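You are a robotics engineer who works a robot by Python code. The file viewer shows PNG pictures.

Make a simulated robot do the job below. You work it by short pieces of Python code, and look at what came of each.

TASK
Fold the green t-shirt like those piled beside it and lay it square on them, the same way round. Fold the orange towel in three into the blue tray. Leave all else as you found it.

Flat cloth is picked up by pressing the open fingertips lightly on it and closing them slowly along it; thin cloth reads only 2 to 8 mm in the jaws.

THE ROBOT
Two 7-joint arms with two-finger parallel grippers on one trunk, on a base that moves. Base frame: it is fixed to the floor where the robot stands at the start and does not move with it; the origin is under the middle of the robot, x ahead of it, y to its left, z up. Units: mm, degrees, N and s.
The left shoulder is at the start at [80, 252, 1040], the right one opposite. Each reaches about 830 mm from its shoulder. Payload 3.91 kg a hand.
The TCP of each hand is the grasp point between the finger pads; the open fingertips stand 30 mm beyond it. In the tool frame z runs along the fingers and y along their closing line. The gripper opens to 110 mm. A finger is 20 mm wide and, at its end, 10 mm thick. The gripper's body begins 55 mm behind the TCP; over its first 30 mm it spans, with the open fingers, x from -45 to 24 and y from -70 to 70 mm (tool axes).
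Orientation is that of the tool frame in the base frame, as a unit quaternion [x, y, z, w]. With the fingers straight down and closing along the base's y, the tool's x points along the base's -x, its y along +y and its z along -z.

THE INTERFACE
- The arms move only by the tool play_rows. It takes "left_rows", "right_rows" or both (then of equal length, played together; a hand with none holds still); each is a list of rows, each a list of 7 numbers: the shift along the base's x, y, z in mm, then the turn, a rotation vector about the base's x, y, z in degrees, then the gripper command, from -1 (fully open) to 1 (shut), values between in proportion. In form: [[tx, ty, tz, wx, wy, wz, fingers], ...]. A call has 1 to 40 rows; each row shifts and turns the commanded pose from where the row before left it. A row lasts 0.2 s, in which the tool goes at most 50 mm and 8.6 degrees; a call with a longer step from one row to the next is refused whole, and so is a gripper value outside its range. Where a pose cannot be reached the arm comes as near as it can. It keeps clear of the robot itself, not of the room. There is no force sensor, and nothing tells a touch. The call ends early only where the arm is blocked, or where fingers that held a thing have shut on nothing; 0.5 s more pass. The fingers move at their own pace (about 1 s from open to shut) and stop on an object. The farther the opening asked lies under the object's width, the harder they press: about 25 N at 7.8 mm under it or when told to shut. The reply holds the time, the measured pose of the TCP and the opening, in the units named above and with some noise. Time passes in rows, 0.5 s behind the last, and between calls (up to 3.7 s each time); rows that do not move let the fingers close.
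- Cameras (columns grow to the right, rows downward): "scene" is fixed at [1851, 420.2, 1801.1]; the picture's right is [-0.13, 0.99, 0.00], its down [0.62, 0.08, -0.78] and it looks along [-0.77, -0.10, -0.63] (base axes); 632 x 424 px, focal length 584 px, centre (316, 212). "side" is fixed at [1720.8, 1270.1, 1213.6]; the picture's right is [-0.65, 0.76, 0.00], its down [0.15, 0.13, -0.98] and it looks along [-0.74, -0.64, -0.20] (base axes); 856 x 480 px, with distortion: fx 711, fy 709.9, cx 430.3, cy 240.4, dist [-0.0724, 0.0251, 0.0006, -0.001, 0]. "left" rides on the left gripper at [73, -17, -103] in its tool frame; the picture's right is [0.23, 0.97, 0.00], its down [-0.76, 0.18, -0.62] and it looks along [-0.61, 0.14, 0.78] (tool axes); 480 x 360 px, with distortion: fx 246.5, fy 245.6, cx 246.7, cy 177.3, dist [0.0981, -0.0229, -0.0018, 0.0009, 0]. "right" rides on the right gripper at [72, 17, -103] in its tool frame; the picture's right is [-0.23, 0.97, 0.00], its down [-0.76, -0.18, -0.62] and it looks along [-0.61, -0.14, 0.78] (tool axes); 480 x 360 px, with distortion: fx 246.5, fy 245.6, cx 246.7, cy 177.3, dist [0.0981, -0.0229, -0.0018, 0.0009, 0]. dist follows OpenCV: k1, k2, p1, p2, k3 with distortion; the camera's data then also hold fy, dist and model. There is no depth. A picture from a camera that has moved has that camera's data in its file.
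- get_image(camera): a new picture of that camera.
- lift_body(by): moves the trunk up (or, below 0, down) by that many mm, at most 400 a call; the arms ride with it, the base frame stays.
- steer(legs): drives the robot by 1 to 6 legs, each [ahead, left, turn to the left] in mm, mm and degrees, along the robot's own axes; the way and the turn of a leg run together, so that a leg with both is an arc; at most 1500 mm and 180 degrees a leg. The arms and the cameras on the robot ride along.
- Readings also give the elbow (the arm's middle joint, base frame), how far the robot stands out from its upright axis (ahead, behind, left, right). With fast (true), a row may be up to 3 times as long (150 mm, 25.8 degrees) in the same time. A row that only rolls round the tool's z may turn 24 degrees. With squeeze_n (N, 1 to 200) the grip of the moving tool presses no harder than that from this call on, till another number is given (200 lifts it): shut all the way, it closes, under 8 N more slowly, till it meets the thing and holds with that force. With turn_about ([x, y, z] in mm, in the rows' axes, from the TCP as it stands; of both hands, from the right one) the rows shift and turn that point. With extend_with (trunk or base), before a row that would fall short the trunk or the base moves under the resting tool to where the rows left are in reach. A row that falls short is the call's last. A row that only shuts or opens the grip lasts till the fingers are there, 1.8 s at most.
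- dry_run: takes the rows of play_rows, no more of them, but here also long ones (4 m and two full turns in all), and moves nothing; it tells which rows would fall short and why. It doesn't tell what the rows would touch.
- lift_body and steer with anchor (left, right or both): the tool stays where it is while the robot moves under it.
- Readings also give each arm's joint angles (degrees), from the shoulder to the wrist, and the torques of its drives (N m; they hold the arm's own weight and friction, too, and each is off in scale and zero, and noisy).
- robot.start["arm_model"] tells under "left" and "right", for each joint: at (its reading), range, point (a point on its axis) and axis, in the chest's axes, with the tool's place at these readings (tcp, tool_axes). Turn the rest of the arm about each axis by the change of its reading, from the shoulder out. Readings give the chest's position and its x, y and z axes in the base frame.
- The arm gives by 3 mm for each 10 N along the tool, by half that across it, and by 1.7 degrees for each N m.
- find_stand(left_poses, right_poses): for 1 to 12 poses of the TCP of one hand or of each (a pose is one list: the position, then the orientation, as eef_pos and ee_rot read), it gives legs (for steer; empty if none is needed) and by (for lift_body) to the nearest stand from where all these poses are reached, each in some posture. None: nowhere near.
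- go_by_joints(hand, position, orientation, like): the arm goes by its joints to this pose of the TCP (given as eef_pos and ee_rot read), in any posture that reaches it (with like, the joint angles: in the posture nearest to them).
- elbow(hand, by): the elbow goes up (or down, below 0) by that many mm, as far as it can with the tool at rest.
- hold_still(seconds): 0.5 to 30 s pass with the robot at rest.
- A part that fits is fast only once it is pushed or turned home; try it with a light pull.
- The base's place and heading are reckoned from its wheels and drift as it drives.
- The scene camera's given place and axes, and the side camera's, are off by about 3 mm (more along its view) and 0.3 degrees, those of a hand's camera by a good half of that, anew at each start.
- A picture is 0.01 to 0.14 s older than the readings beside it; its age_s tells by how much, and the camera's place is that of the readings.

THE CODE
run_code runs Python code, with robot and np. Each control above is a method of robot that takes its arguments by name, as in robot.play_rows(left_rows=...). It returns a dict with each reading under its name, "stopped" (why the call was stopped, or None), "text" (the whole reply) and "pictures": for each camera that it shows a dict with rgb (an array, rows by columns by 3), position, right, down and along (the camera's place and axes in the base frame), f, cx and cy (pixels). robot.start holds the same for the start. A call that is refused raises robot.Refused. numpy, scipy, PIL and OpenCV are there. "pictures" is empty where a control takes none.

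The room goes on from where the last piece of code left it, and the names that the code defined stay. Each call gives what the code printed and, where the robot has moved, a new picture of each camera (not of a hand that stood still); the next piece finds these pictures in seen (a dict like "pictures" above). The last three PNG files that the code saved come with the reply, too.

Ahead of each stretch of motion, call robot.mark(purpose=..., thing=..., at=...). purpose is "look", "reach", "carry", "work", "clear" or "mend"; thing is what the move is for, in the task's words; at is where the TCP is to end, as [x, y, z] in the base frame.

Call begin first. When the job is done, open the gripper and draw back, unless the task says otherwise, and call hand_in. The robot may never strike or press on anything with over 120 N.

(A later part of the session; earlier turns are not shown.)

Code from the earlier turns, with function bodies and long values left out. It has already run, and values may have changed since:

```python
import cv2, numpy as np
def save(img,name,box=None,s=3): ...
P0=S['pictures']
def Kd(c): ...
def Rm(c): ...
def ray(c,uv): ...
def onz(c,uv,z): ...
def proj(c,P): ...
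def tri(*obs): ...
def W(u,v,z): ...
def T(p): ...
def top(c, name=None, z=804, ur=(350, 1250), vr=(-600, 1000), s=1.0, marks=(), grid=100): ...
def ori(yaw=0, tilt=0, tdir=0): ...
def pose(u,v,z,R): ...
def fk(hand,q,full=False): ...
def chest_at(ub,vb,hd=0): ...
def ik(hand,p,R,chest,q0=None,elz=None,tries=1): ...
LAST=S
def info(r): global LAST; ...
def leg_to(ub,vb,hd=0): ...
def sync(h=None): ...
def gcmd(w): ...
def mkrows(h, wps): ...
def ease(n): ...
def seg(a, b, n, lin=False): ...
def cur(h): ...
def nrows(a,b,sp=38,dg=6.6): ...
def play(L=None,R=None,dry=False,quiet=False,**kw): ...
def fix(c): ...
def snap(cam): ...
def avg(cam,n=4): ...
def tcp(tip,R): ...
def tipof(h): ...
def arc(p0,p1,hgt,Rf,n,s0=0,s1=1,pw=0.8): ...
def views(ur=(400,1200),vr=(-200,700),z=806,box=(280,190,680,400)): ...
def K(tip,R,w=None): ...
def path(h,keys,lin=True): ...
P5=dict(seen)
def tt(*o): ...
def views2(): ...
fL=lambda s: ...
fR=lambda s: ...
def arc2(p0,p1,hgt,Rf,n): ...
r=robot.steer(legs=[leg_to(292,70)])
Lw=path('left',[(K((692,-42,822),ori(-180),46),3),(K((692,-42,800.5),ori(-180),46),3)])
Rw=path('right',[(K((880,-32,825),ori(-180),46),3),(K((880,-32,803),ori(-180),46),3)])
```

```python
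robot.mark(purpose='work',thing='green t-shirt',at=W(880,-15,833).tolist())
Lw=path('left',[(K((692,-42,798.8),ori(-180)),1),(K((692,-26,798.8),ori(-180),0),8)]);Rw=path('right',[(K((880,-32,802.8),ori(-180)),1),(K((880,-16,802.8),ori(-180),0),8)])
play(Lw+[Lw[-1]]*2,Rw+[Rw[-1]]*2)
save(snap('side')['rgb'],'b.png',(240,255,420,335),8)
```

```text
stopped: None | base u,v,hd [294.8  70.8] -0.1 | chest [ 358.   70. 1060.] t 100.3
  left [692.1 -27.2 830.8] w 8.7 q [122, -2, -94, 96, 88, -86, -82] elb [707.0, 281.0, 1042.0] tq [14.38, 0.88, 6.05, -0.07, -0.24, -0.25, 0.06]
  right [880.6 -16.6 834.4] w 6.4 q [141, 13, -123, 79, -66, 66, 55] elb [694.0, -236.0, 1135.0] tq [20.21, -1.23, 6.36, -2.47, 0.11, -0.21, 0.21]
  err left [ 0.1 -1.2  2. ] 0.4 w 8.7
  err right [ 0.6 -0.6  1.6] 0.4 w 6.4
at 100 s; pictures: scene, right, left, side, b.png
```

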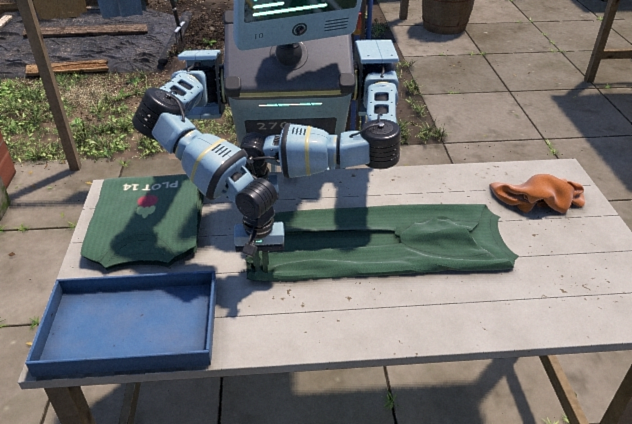

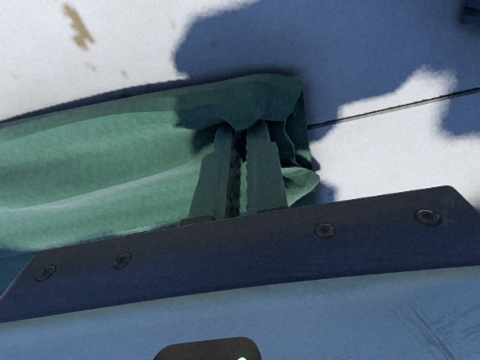

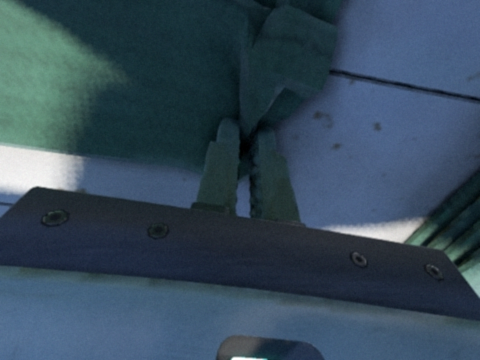

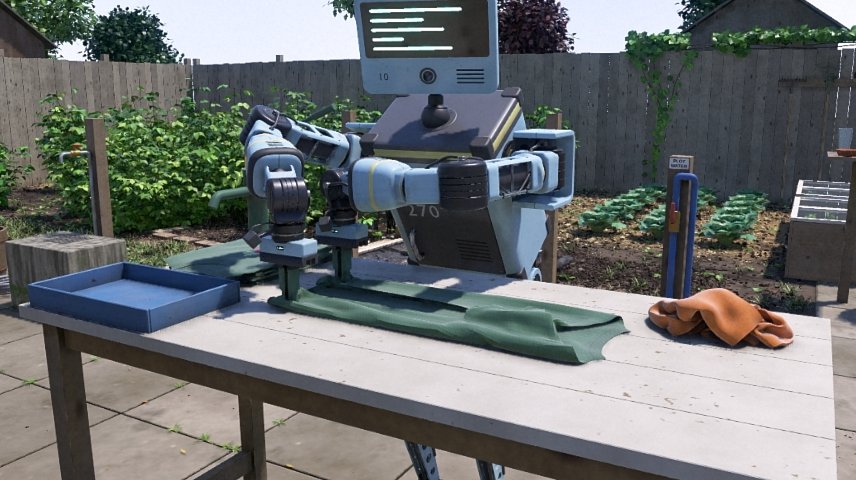

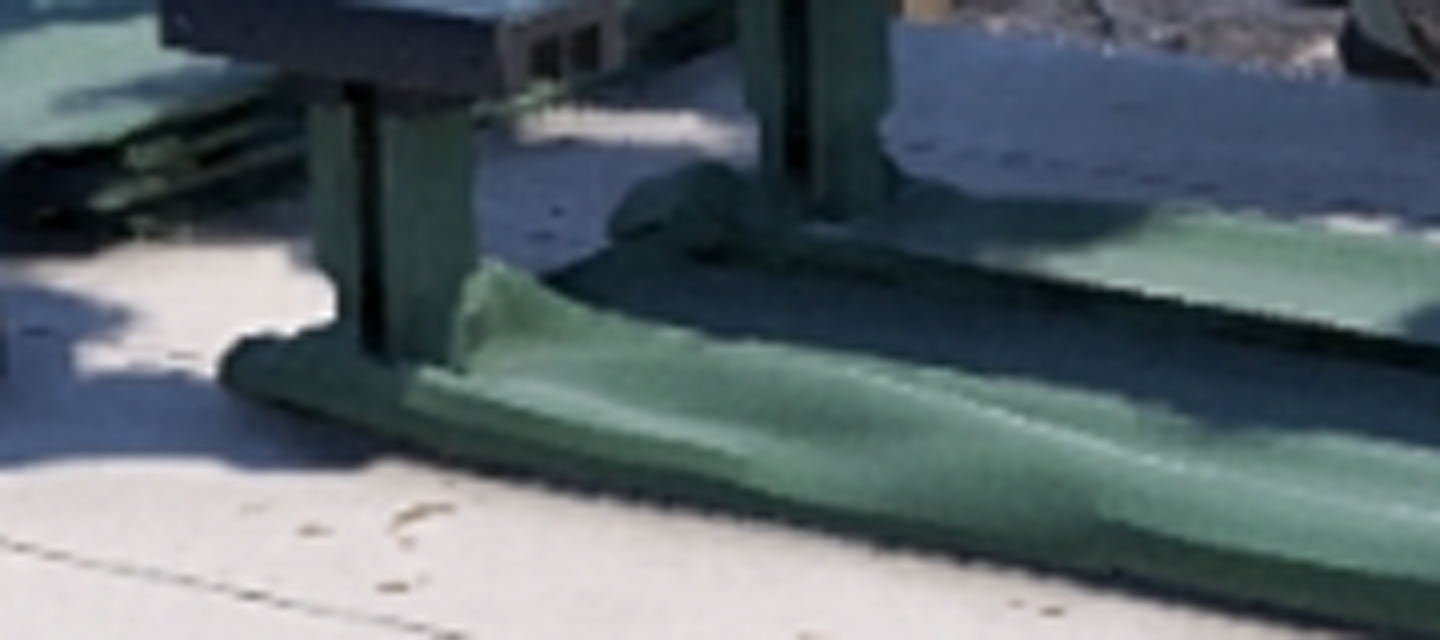

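```python
save(cv2.convertScaleAbs(avg('right',4)['rgb'],alpha=2.0,beta=-10),'a.png',(170,50,370,220),6)
save(cv2.convertScaleAbs(avg('left',4)['rgb'],alpha=2.4,beta=-10),'b.png',(170,0,370,200),5)
```

```text
at 100 s; pictures: a.png, b.png
```

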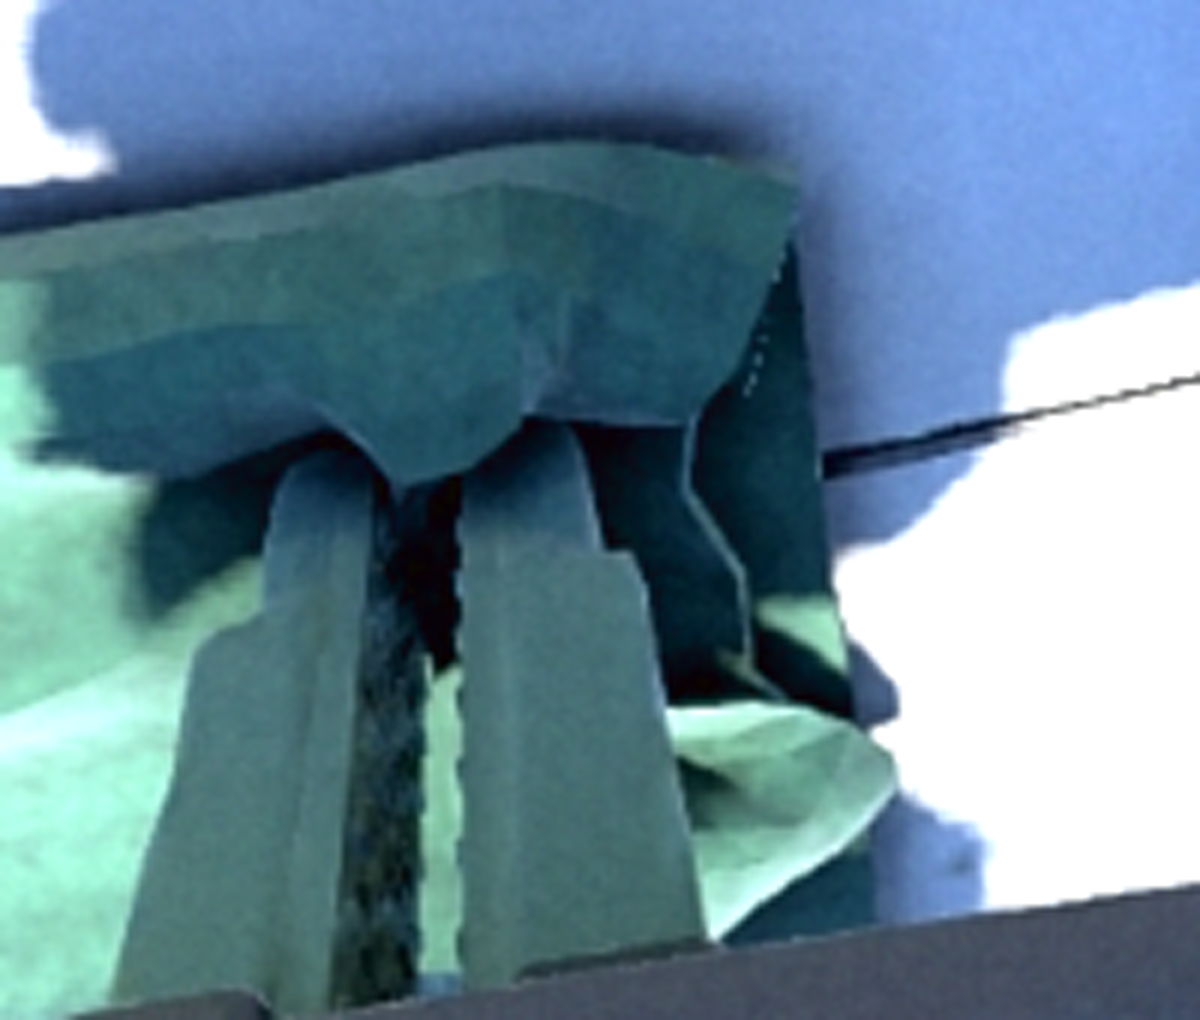

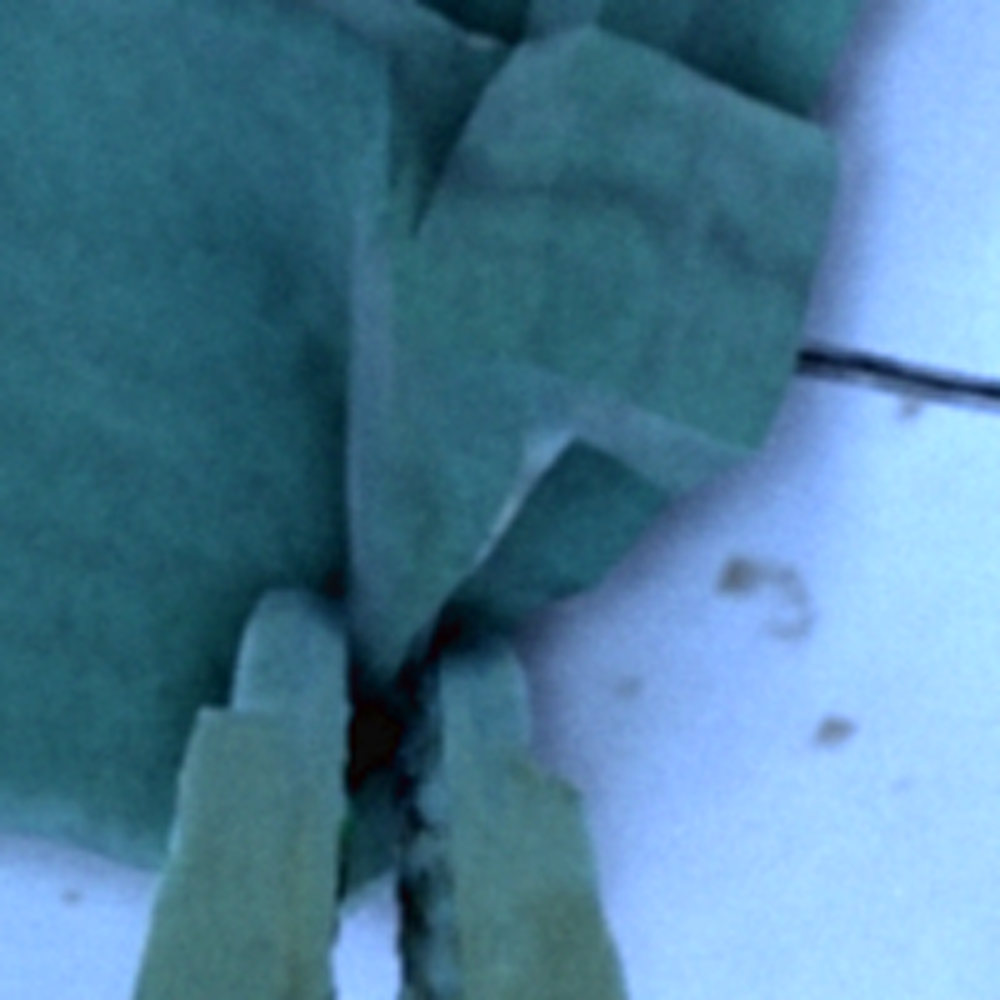

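```python
hv=T(onz(snap('right'),(307,128),802));print(hv)
vo=hv[1]-5; R5=ori(-180,5,90); w=52; vc=vo+w/2
robot.mark(purpose='mend',thing='green t-shirt',at=W(880,-15,833).tolist())
Rw=path('right',[(K((880,-18,812),ori(-180),16),2),(K((880,vc,814),R5,w),3),(K((880,vc,814),R5,w),1),(K((880,vc,801.5),R5,w),3)])
play(R=Rw,quiet=True)
save(cv2.convertScaleAbs(snap('right')['rgb'],alpha=2.0,beta=-10),'a.png',(170,50,370,220),5)
Rw=path('right',[(K((880,vc+19,801.5),R5,0),9)]);play(R=Rw+[Rw[-1]]*2,quiet=True)
save(cv2.convertScaleAbs(avg('right',3)['rgb'],alpha=2.0,beta=-10),'b.png',(170,50,370,220),5)
```

```text
[876.80660812 -50.98838481 802.        ]
  err right [ 0.1 -0.1  3.2] 0.4 w 52.4
  err right [ 1.  -0.5  2.2] 0.3 w 8.7
at 105 s; pictures: scene, right, side, a.png, b.png
```

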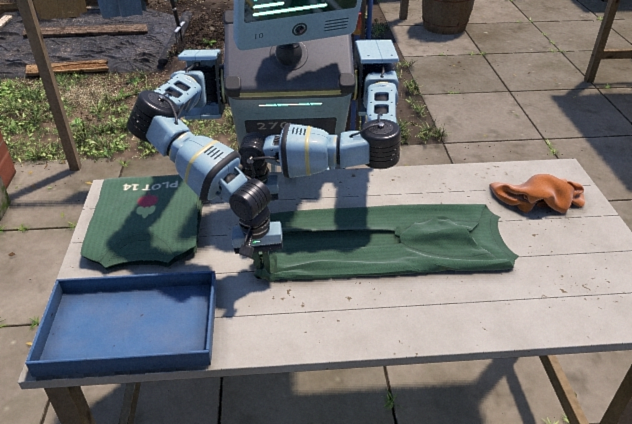

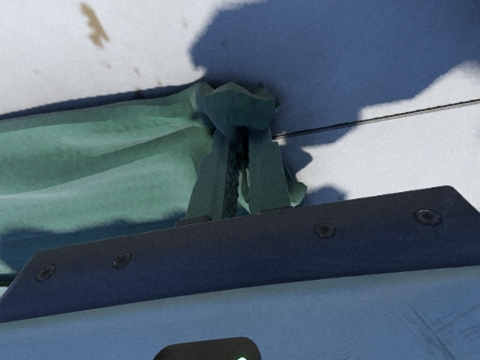

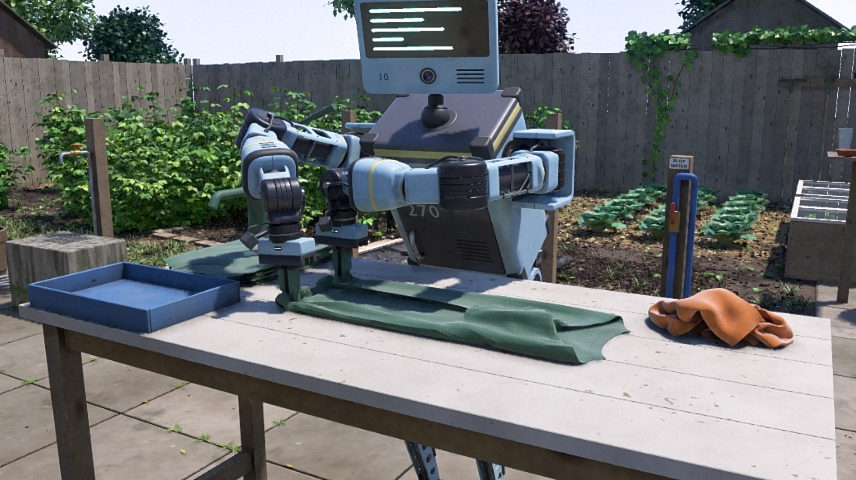

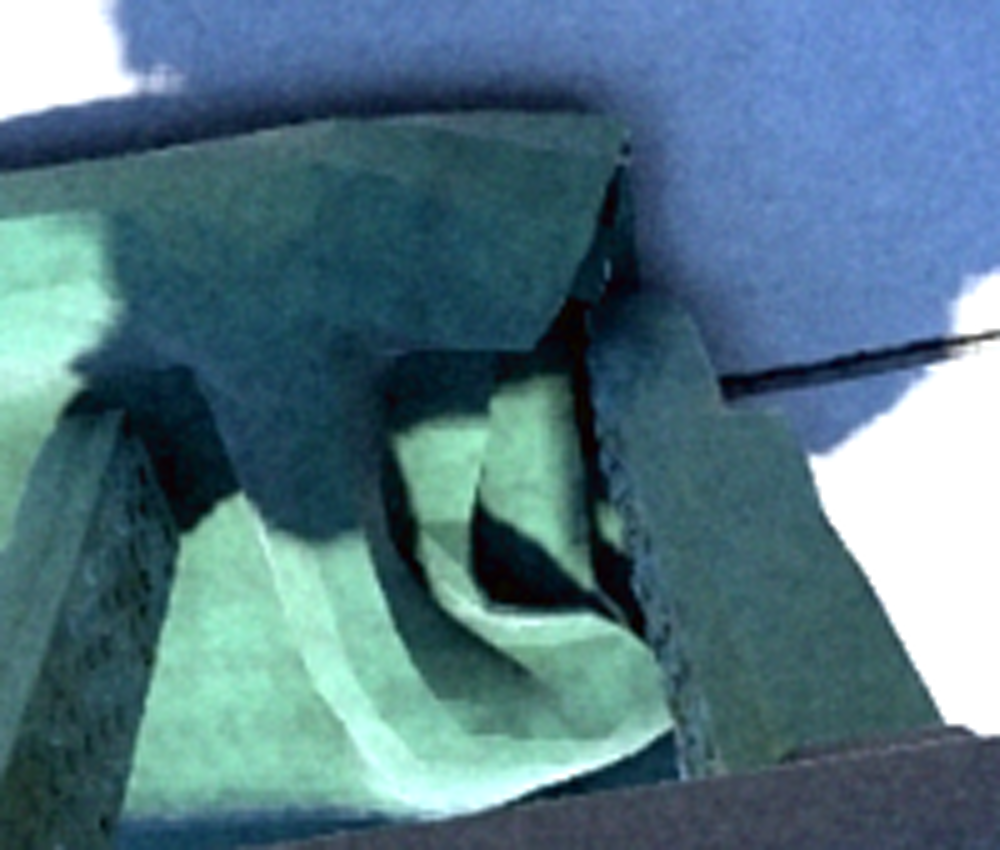

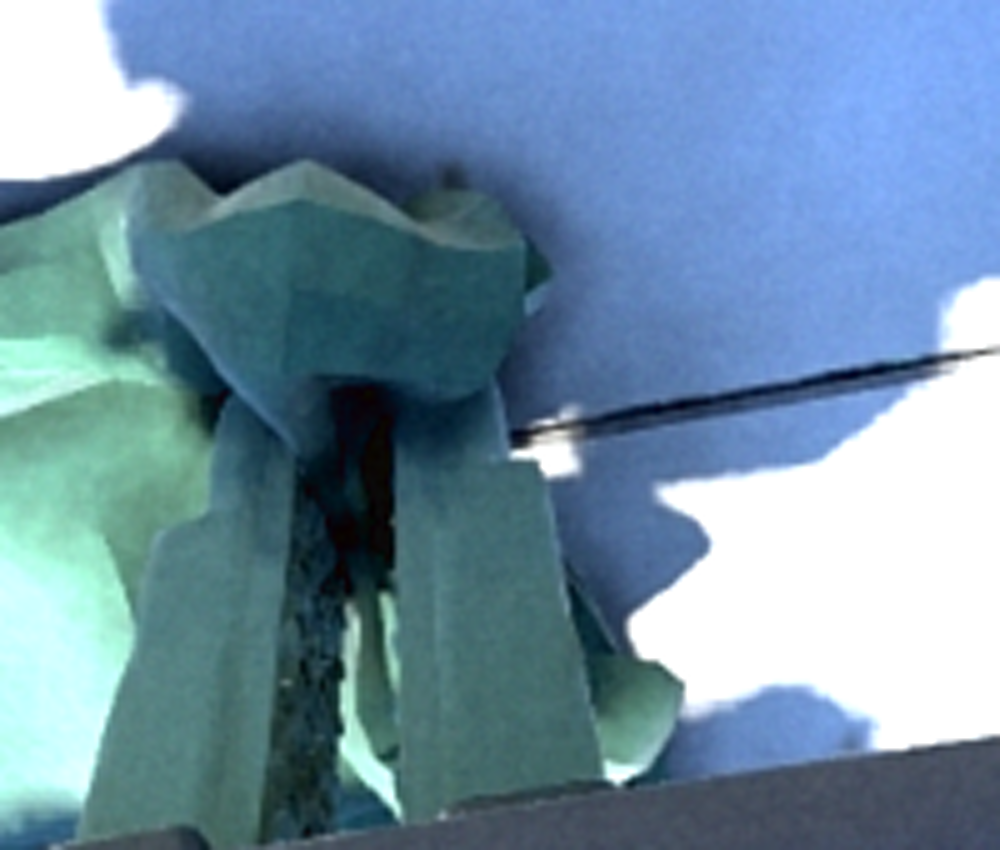

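```python
robot.mark(purpose='work',thing='green t-shirt',at=W(880,550,850).tolist())
Rt=ori(-180,5,-90)
Lw=path('left',[(K((692,-15,830),ori(-180)),3),(K((691,120,958),Rt),8)]);Rw=path('right',[(K((880,0,833),ori(-180)),3),(K((881,132,961),Rt),8)])
if play(Lw,Rw,dry=True):
    r=play(Lw,Rw)
    save(snap('side')['rgb'],'c.png',(250,180,650,380),3.5)
    if min(r['left_gripper_width'],r['right_gripper_width'])>5:
        r=robot.steer(legs=[leg_to(295,340)]);info(r);sync();views()
```

```text
dry: right hand would fall short: row 11 (row 11: the arm would meet the robot's body; short by 12.0 mm and 0.0 degrees; no clear posture reaches the last pose from here; it does with the base 71.0 mm ahead and 71.0 to the left; it does with the tool turned by [15.0, 3.0, 0.0] degrees about the base axes; with extend_with the robot looks for a place from which the rows are in reach) {'left_rows': (np.float64(23.5), np.float64(0.6), 11), 'right_rows': (np.float64(23.2), np.float64(1.7), 11)}
at 105 s; pictures: scene, side
```

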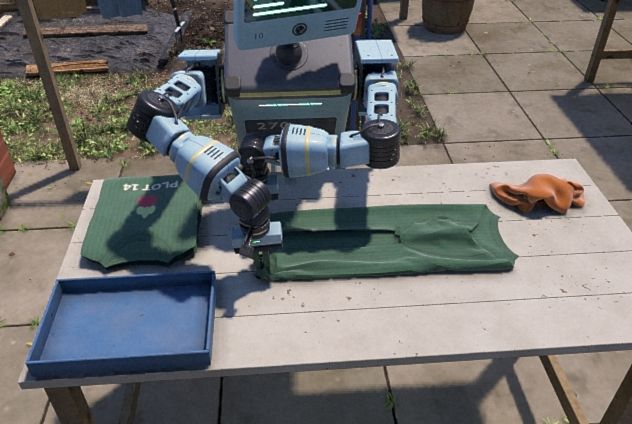

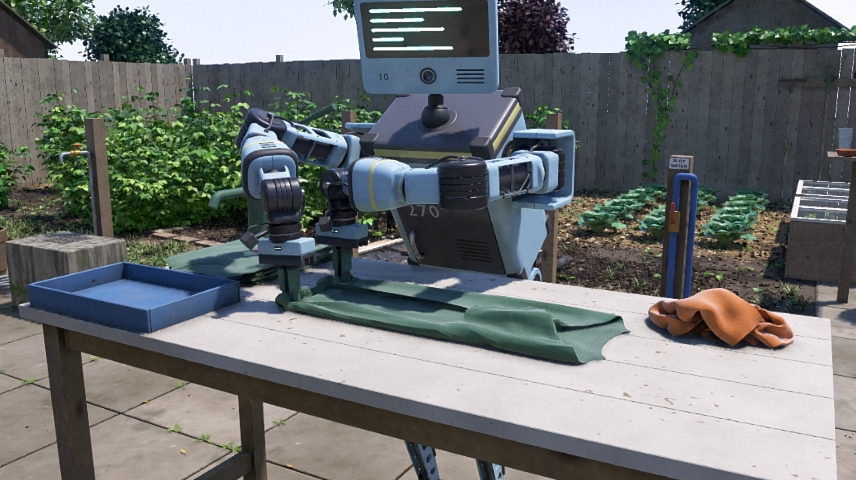

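```python
Lw=path('left',[(K((692,-15,830),ori(-180)),3),(K((691,98,932),ori(-180,15,-90)),7)]);Rw=path('right',[(K((880,0,833),ori(-180)),3),(K((881,108,935),ori(-180)),7)])
if play(Lw,Rw,dry=True):
    r=play(Lw,Rw)
    save(snap('side')['rgb'],'c.png',(250,180,650,380),3.5)
    if min(r['left_gripper_width'],r['right_gripper_width'])>5:
        r=robot.steer(legs=[leg_to(295,375)]);info(r);sync();views()
```

```text
dry: every row is in reach {'left_rows': (np.float64(22.5), np.float64(2.1), 10), 'right_rows': (np.float64(21.2), np.float64(1.7), 10)}
stopped: None | base u,v,hd [294.7  70.8] -0.1 | chest [ 360.   70. 1053.] t 110.0
  left [691.4 106.2 960.8] w 8.1 q [128, 29, -75, 121, 101, -87, -86] elb [681.0, 455.0, 1073.0] tq [15.09, 0.46, 6.97, -1.74, -0.25, 0.33, 0.13]
  right [881.2 108.4 965.6] w 8.4 q [148, -5, -112, 56, -56, 85, 54] elb [681.0, -127.0, 1166.0] tq [21.35, 3.29, 5.62, -3.21, -0.05, -0.12, 0.2]
  err left [ 0.4  0.4 -0.2] 0.2 w 8.1
  err right [0.2 0.4 0.6] 0.1 w 8.4
stopped: None | base u,v,hd [300.3 372.5] 0.4 | chest [ 362.  376. 1053.] t 113.6
  left [692.7 414.8 960.4] w 8.1 q [128, 29, -75, 121, 101, -88, -86] elb [681.0, 763.0, 1073.0] tq [14.79, 0.73, 7.28, -1.59, -0.3, 0.49, 0.09]
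  right [882.9 418.2 965.1] w 8.4 q [148, -5, -112, 56, -57, 85, 54] elb [685.0, 180.0, 1166.0] tq [20.98, 2.99, 5.36, -3.3, -0.04, -0.04, 0.21]
at 114 s; pictures: scene, right, left, side, c.png, a.png, b.png
```

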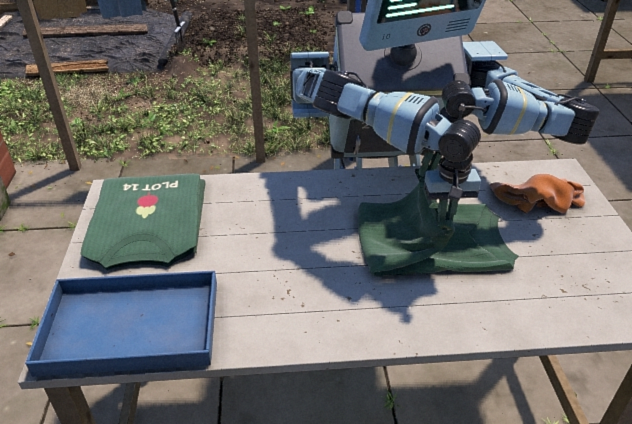

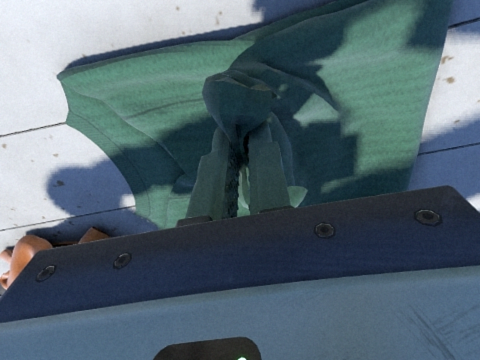

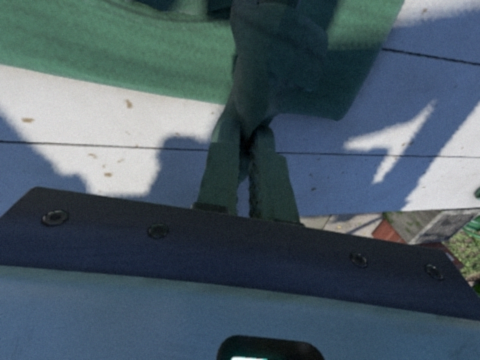

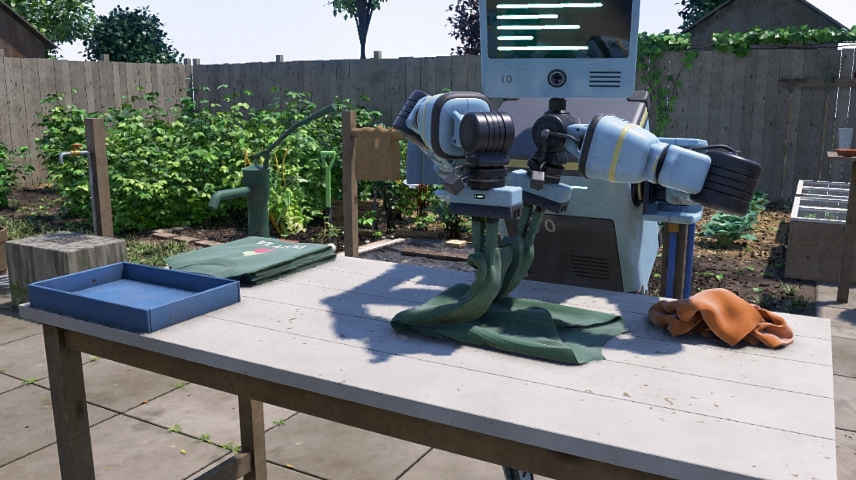

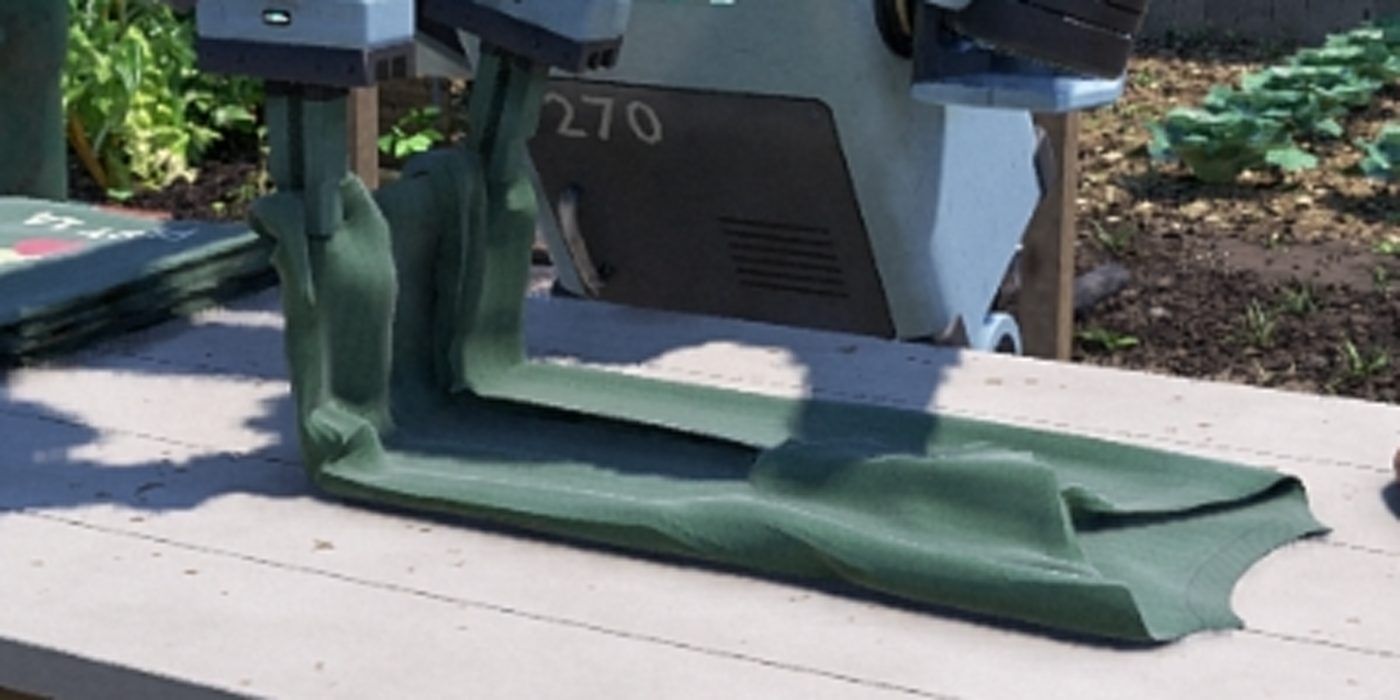

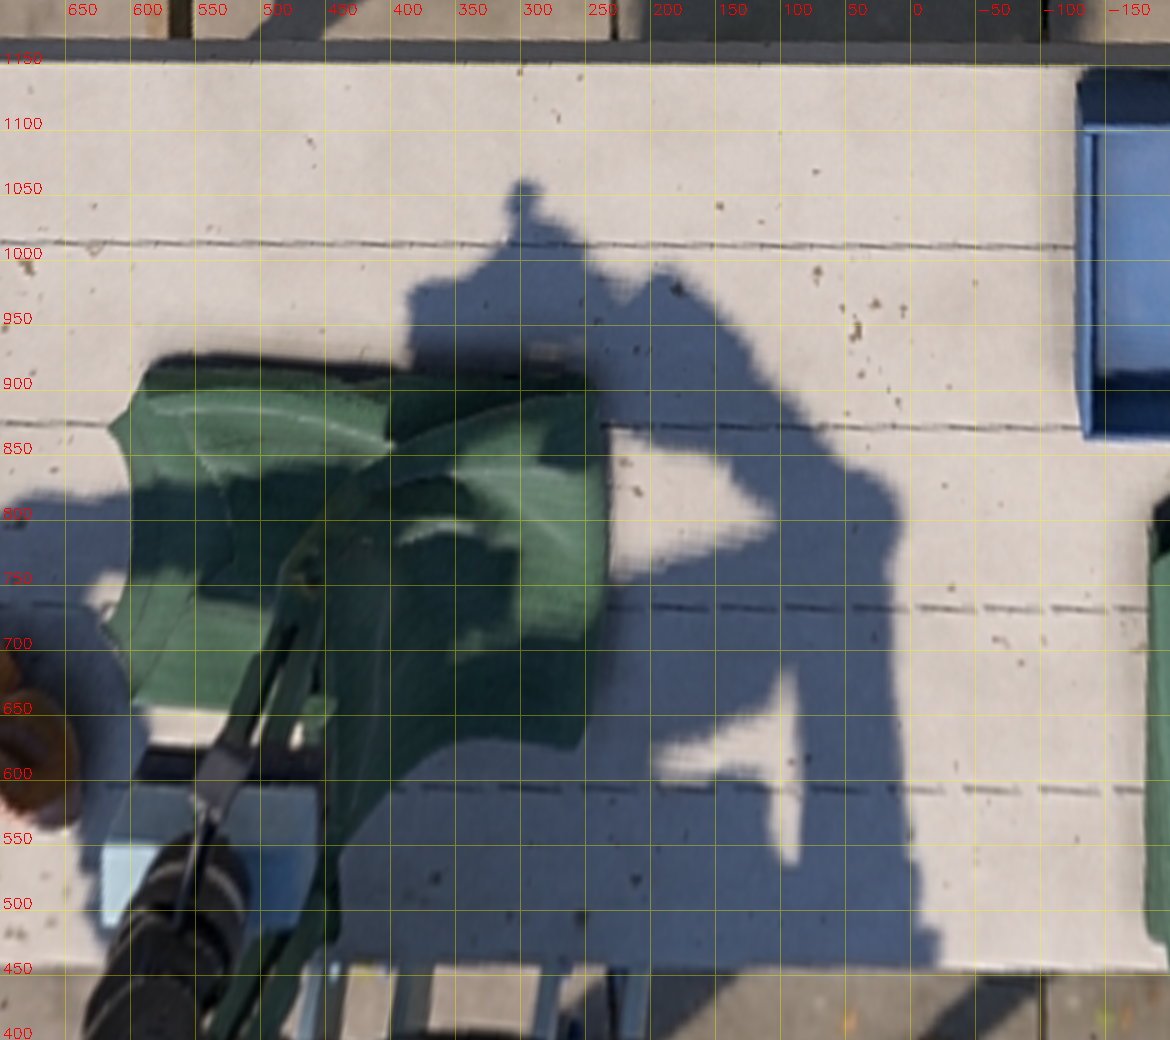

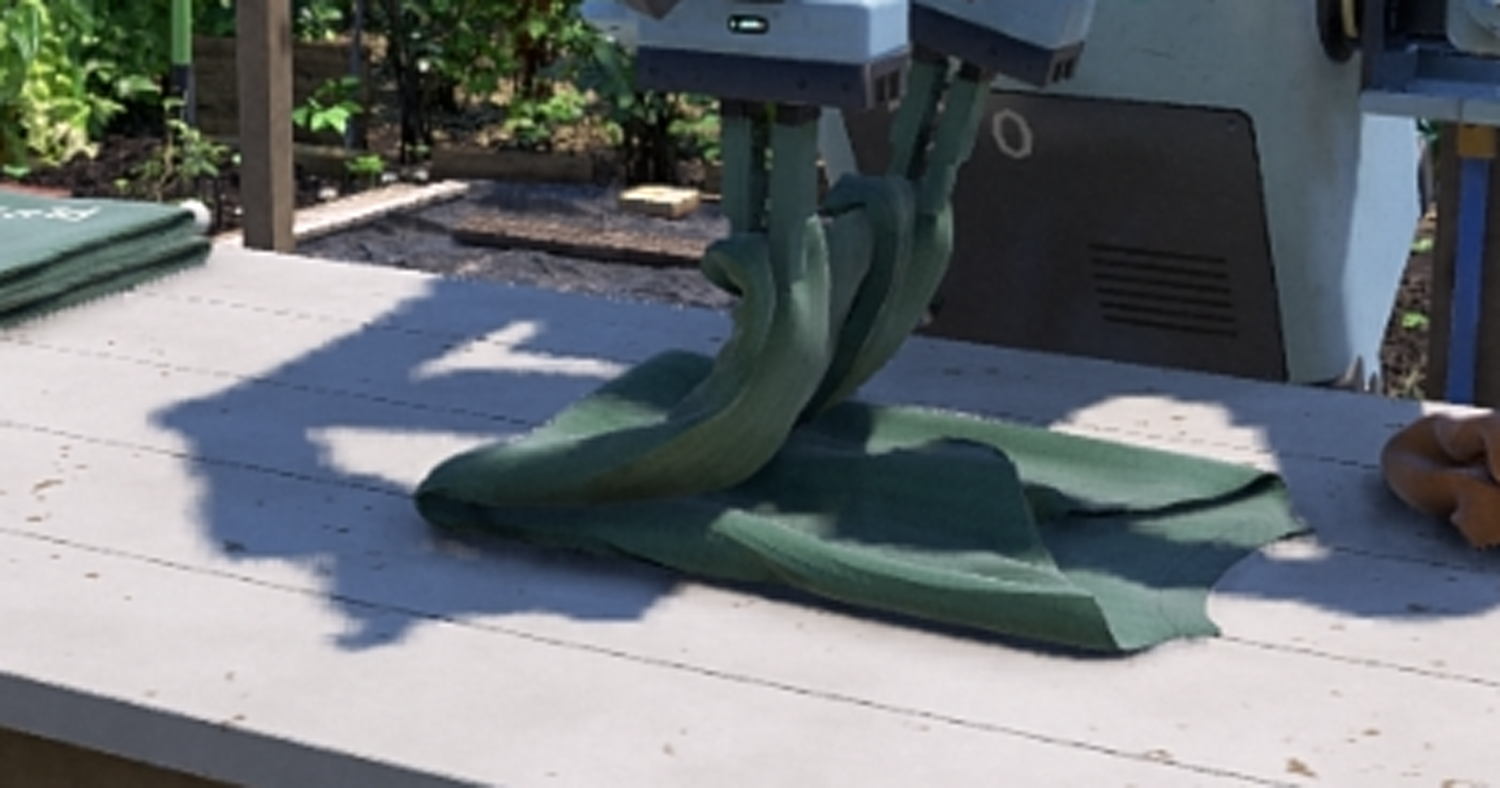

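```python
r=robot.steer(legs=[leg_to(297,555)],anchor='both');info(r);sync()
print(tipof('left'),tipof('right'))
Lw=path('left',[(K((690,485,882),ori(-180,26,-90)),5),(K((690,530,838),ori(-180,32,-90)),5)]);Rw=path('right',[(K((884,490,884),ori(-180,14,-90)),5),(K((886,535,840),ori(-180,22,-90)),5)])
if play(Lw,Rw,dry=True):
    play(Lw,Rw);views(vr=(100,750),ur=(500,1050),box=(350,230,670,390))
```

```text
stopped: None | base u,v,hd [295.3 562.2] 0.0 | chest [ 358.  560. 1053.] t 118.2
  left [692.4 418.6 960.5] w 8.1 q [130, -2, -79, 94, 96, -85, -82] elb [702.0, 770.0, 1088.0] tq [15.45, 2.19, 8.01, -0.92, -0.33, 0.51, 0.1]
  right [883.2 422.9 965.4] w 8.4 q [152, 22, -116, 79, -62, 82, 48] elb [663.0, 208.0, 1182.0] tq [20.71, -1.11, 6.46, -2.77, -0.1, -0.02, 0.19]
[692.56469964 410.89688021 931.51483179] [883.28268613 422.95910258 935.40012011]
dry: every row is in reach {'left_rows': (np.float64(19.0), np.float64(2.2), 10), 'right_rows': (np.float64(18.2), np.float64(2.8), 10)}
stopped: None | base u,v,hd [295.2 562. ] 0.0 | chest [ 359.  559. 1052.] t 120.9
  left [690.4 545.  862.9] w 7.8 q [112, 30, -81, 123, 82, -66, -87] elb [673.0, 951.0, 985.0] tq [14.84, -0.03, 7.67, 0.38, -0.26, 0.66, 0.14]
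  right [885.7 546.2 866.9] w 8.4 q [140, -10, -123, 55, -67, 91, 56] elb [691.0, 390.0, 1118.0] tq [21.36, 0.98, 4.79, -3.69, -0.47, 0.15, 0.17]
  err left [ 0.4 -0.9 -0.5] 0.3 w 7.8
  err right [-0.3 -0.1 -0.9] 0.1 w 8.4
at 121 s; pictures: scene, right, left, side, a.png, b.png
```

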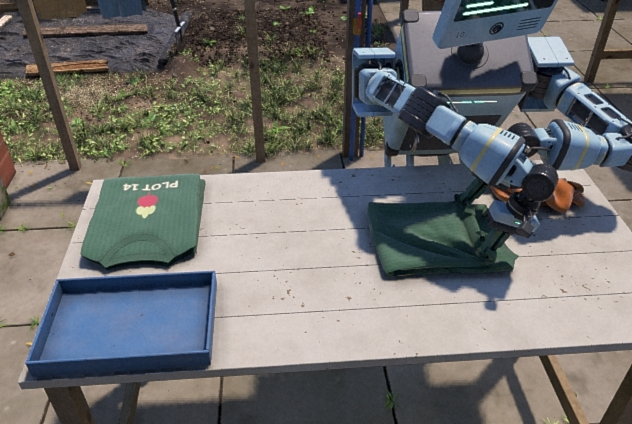

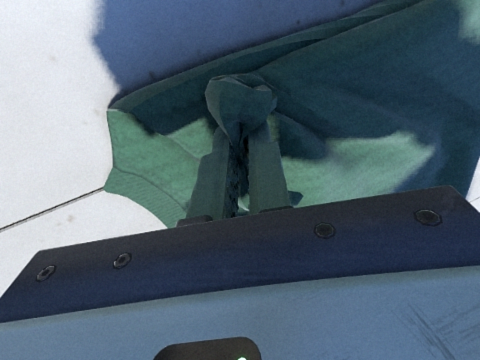

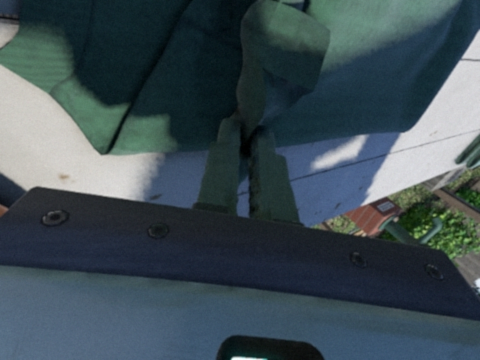

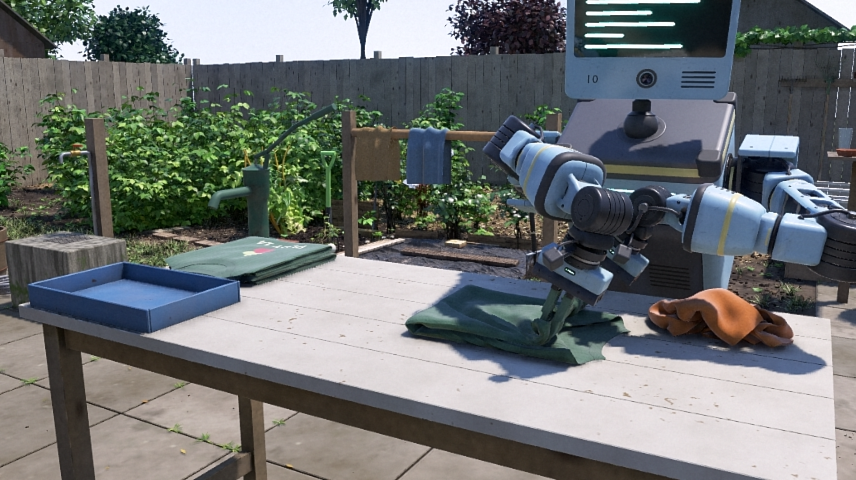

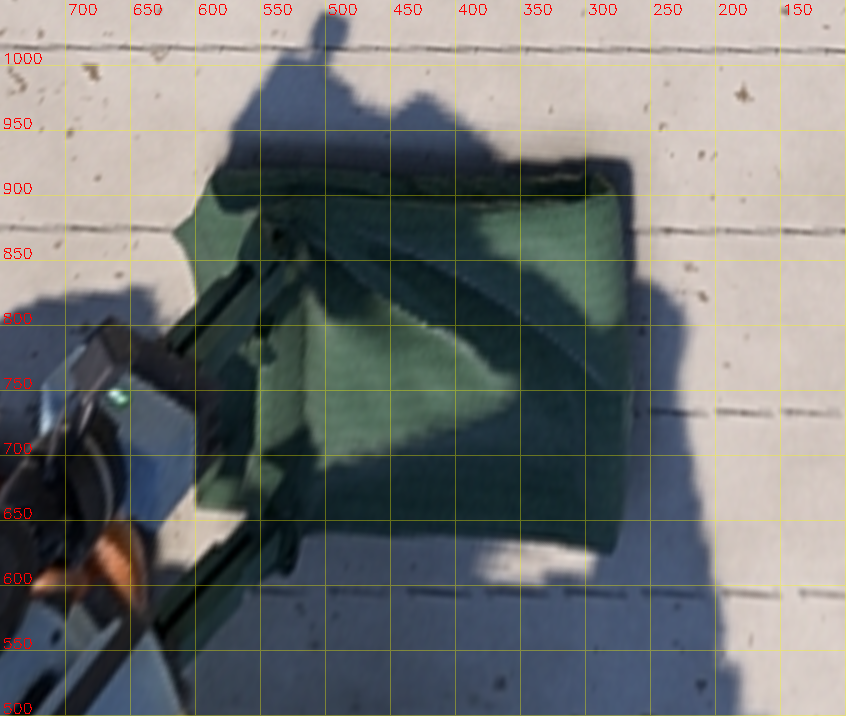

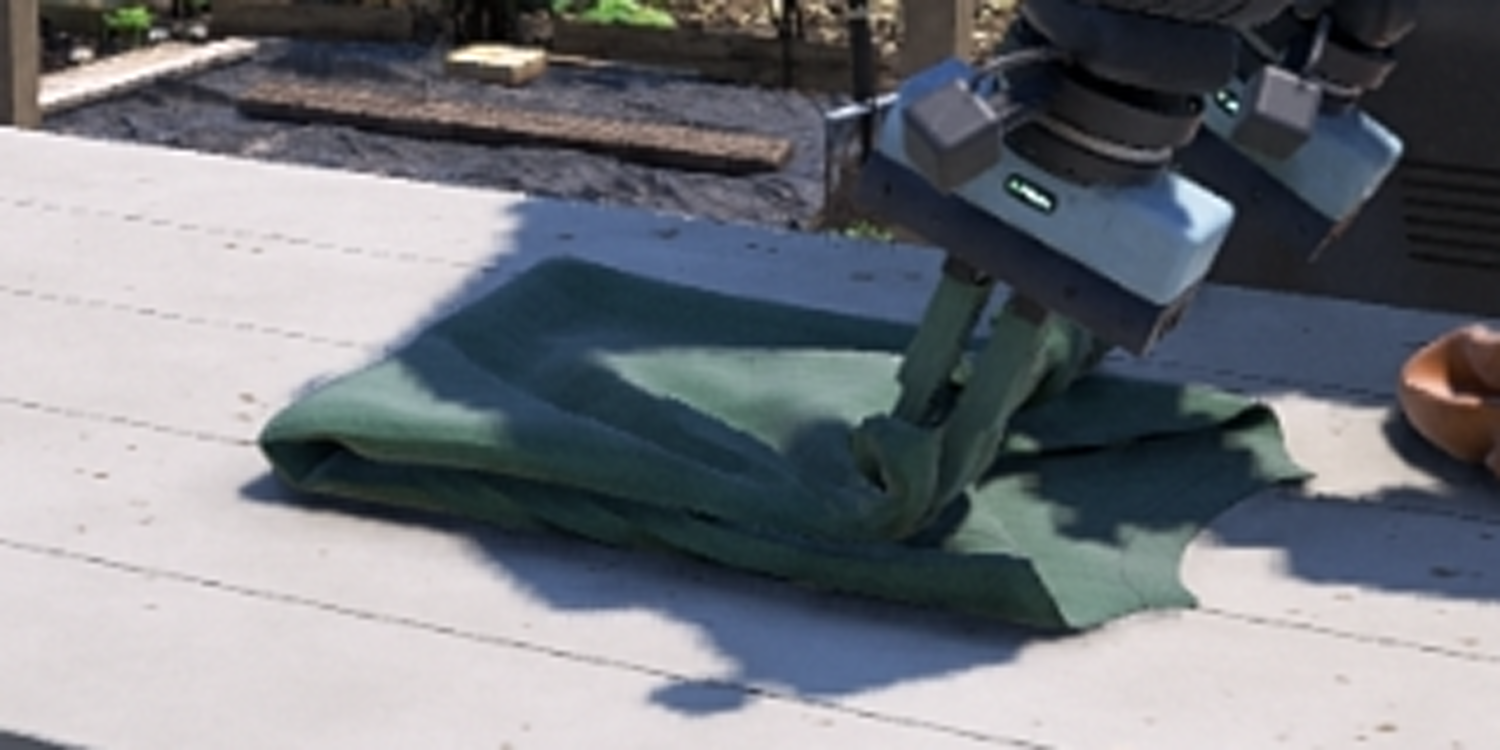

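```python
L2=path('left',[(K((690,533,822),ori(-180,30,-90)),2),(K((690,536,824),ori(-180,24,-90),30),2),(K((690,565,816),ori(-180,6,-90)),4),(K((690,600,814),ori(-180,0)),3),(K((700,590,905),ori(-180,0)),3)])
R2=path('right',[(K((886,538,826),ori(-180,22,-90)),2),(K((886,541,827),ori(-180,18,-90),30),2),(K((886,570,820),ori(-180,4,-90)),4),(K((886,604,818),ori(-180,0)),3),(K((886,570,905),ori(-180,0)),3)])
if play(L2,R2,dry=True):
    robot.mark(purpose='clear',thing='green t-shirt',at=W(*R2[-1][0]).tolist())
    play(L2,R2);views(vr=(100,750),ur=(500,1050),box=(350,230,670,390))
```

```text
dry: every row is in reach {'left_rows': (np.float64(30.7), np.float64(4.5), 14), 'right_rows': (np.float64(31.1), np.float64(3.5), 14)}
stopped: None | base u,v,hd [295.1 562. ] 0.0 | chest [ 358.  560. 1056.] t 124.6
  left [700.3 588.2 934.9] w 30.2 q [130, 19, -83, 113, 100, -96, -86] elb [695.0, 894.0, 1089.0] tq [15.87, 1.98, 7.74, -1.24, -0.2, 0.03, 0.13]
  right [886.  569.4 934.4] w 30.0 q [144, 0, -113, 62, -61, 82, 55] elb [690.0, 333.0, 1154.0] tq [21.82, 1.83, 5.99, -3.25, 0.02, 0.08, 0.14]
  err left [ 0.3 -1.8 -0.1] 0.1 w 30.2
  err right [ 0.  -0.6 -0.6] 0.2 w 30.0
at 125 s; pictures: scene, right, left, side, a.png, b.png
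```

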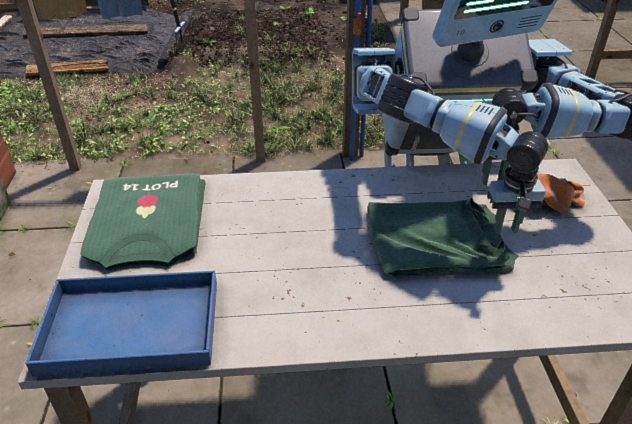

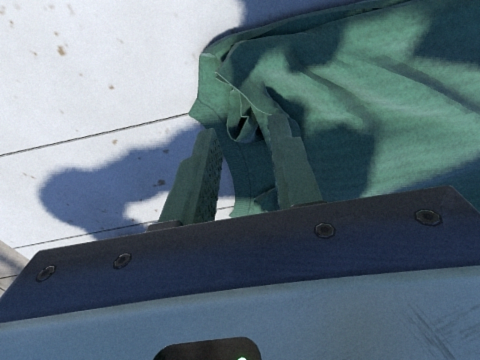

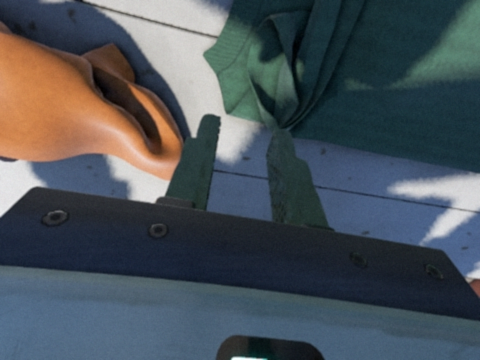

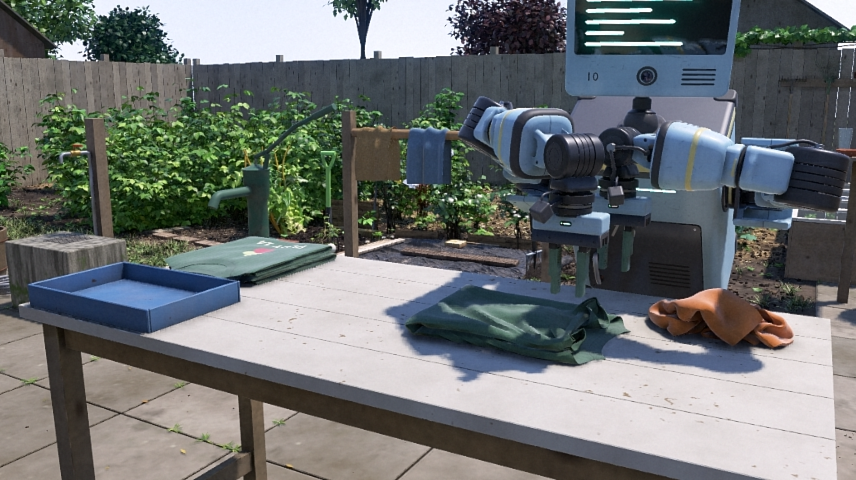

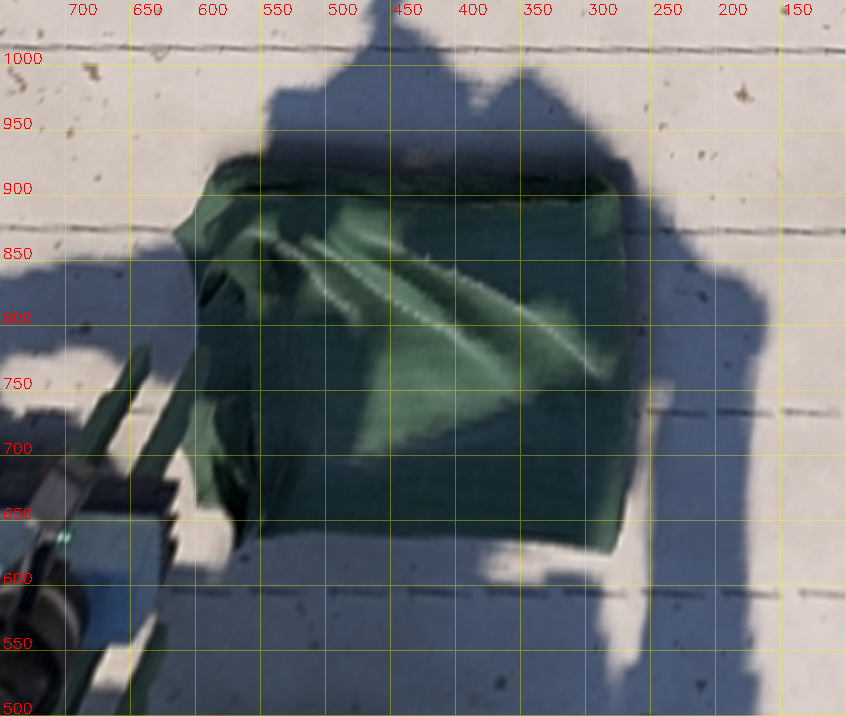

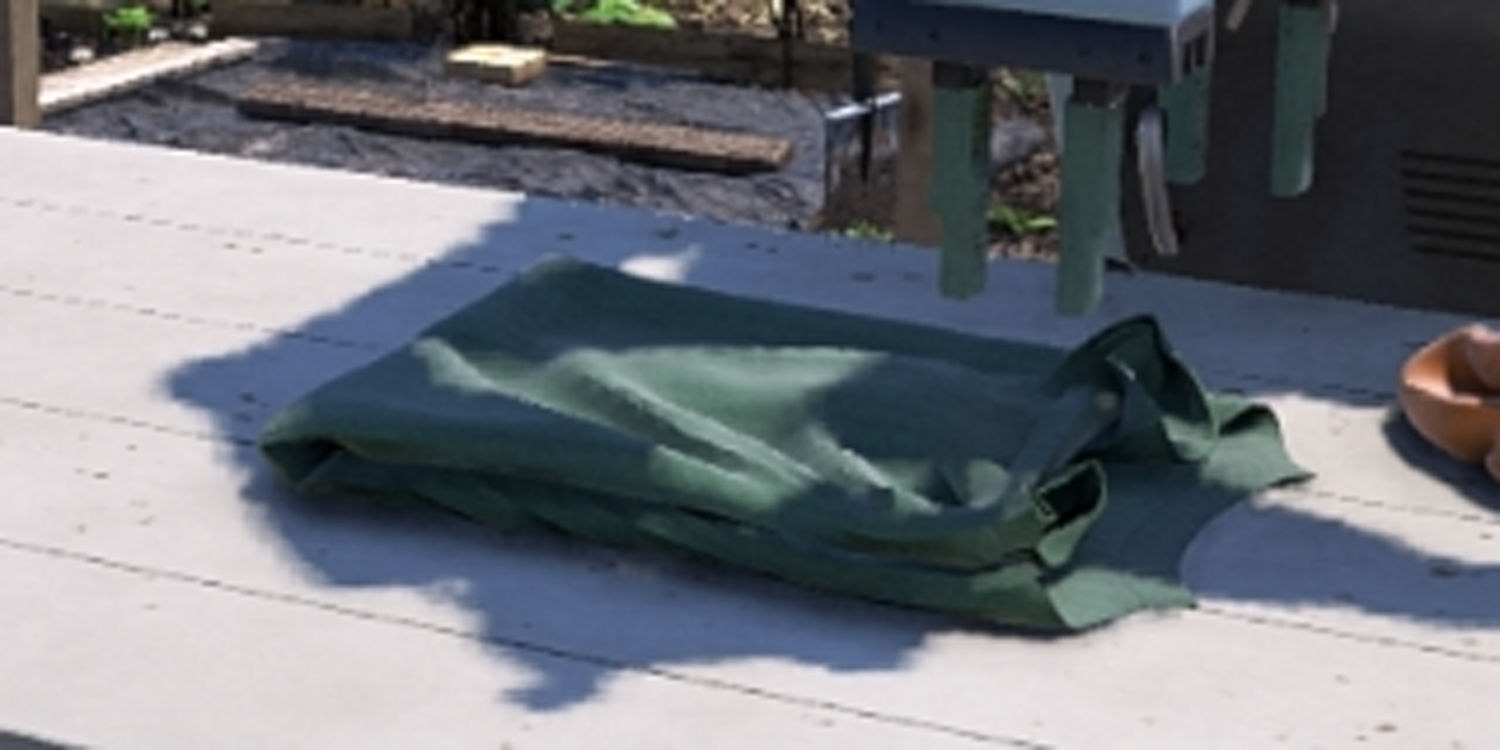

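```python
P8={k:avg(k,3) for k in ('scene','side','left','right')}
save(cv2.convertScaleAbs(P8['left']['rgb'],alpha=2.2,beta=-20),'a.png',(190,0,420,170),6)
save(cv2.convertScaleAbs(P8['right']['rgb'],alpha=1.8,beta=-20),'b.png',(170,10,400,220),5)
save(cv2.convertScaleAbs(P8['side']['rgb'],alpha=1.5,beta=-20),'c.png',(520,280,650,375),10)
s8=fix(P8['scene'])
print('hem top',tt((s8,(472.5,198)),(fix(P8['side']),(594.5,297))))
print('pile collar tip R',tt((P5['right'],(84,93)),(fix(P0['scene']),(168.3,263))))
for nm,uv in dict(tipL=(168.3,263),tipR=(106,267.7),shL=(195.8,246),shR=(81,254.3),nearL=(199.5,174),nearR=(104,179)).items(): print(nm,T(onz(fix(P0['scene']),uv,838)).round())
```

```text
hem top (array([688.3, 547.5, 851.1]), [[-0.1, 0.1], [0.2, -0.2]])
pile collar tip R (array([ 876.4, -230.5,  852.9]), [[4.3, 5.6], [1.7, -0.1]])
tipL [ 861. -239.  838.]
tipR [ 865. -383.  838.]
shL [ 805. -178.  838.]
shR [ 813. -452.  838.]
nearL [ 496. -192.  838.]
nearR [ 499. -459.  838.]
at 125 s; pictures: a.png, b.png, c.png
```

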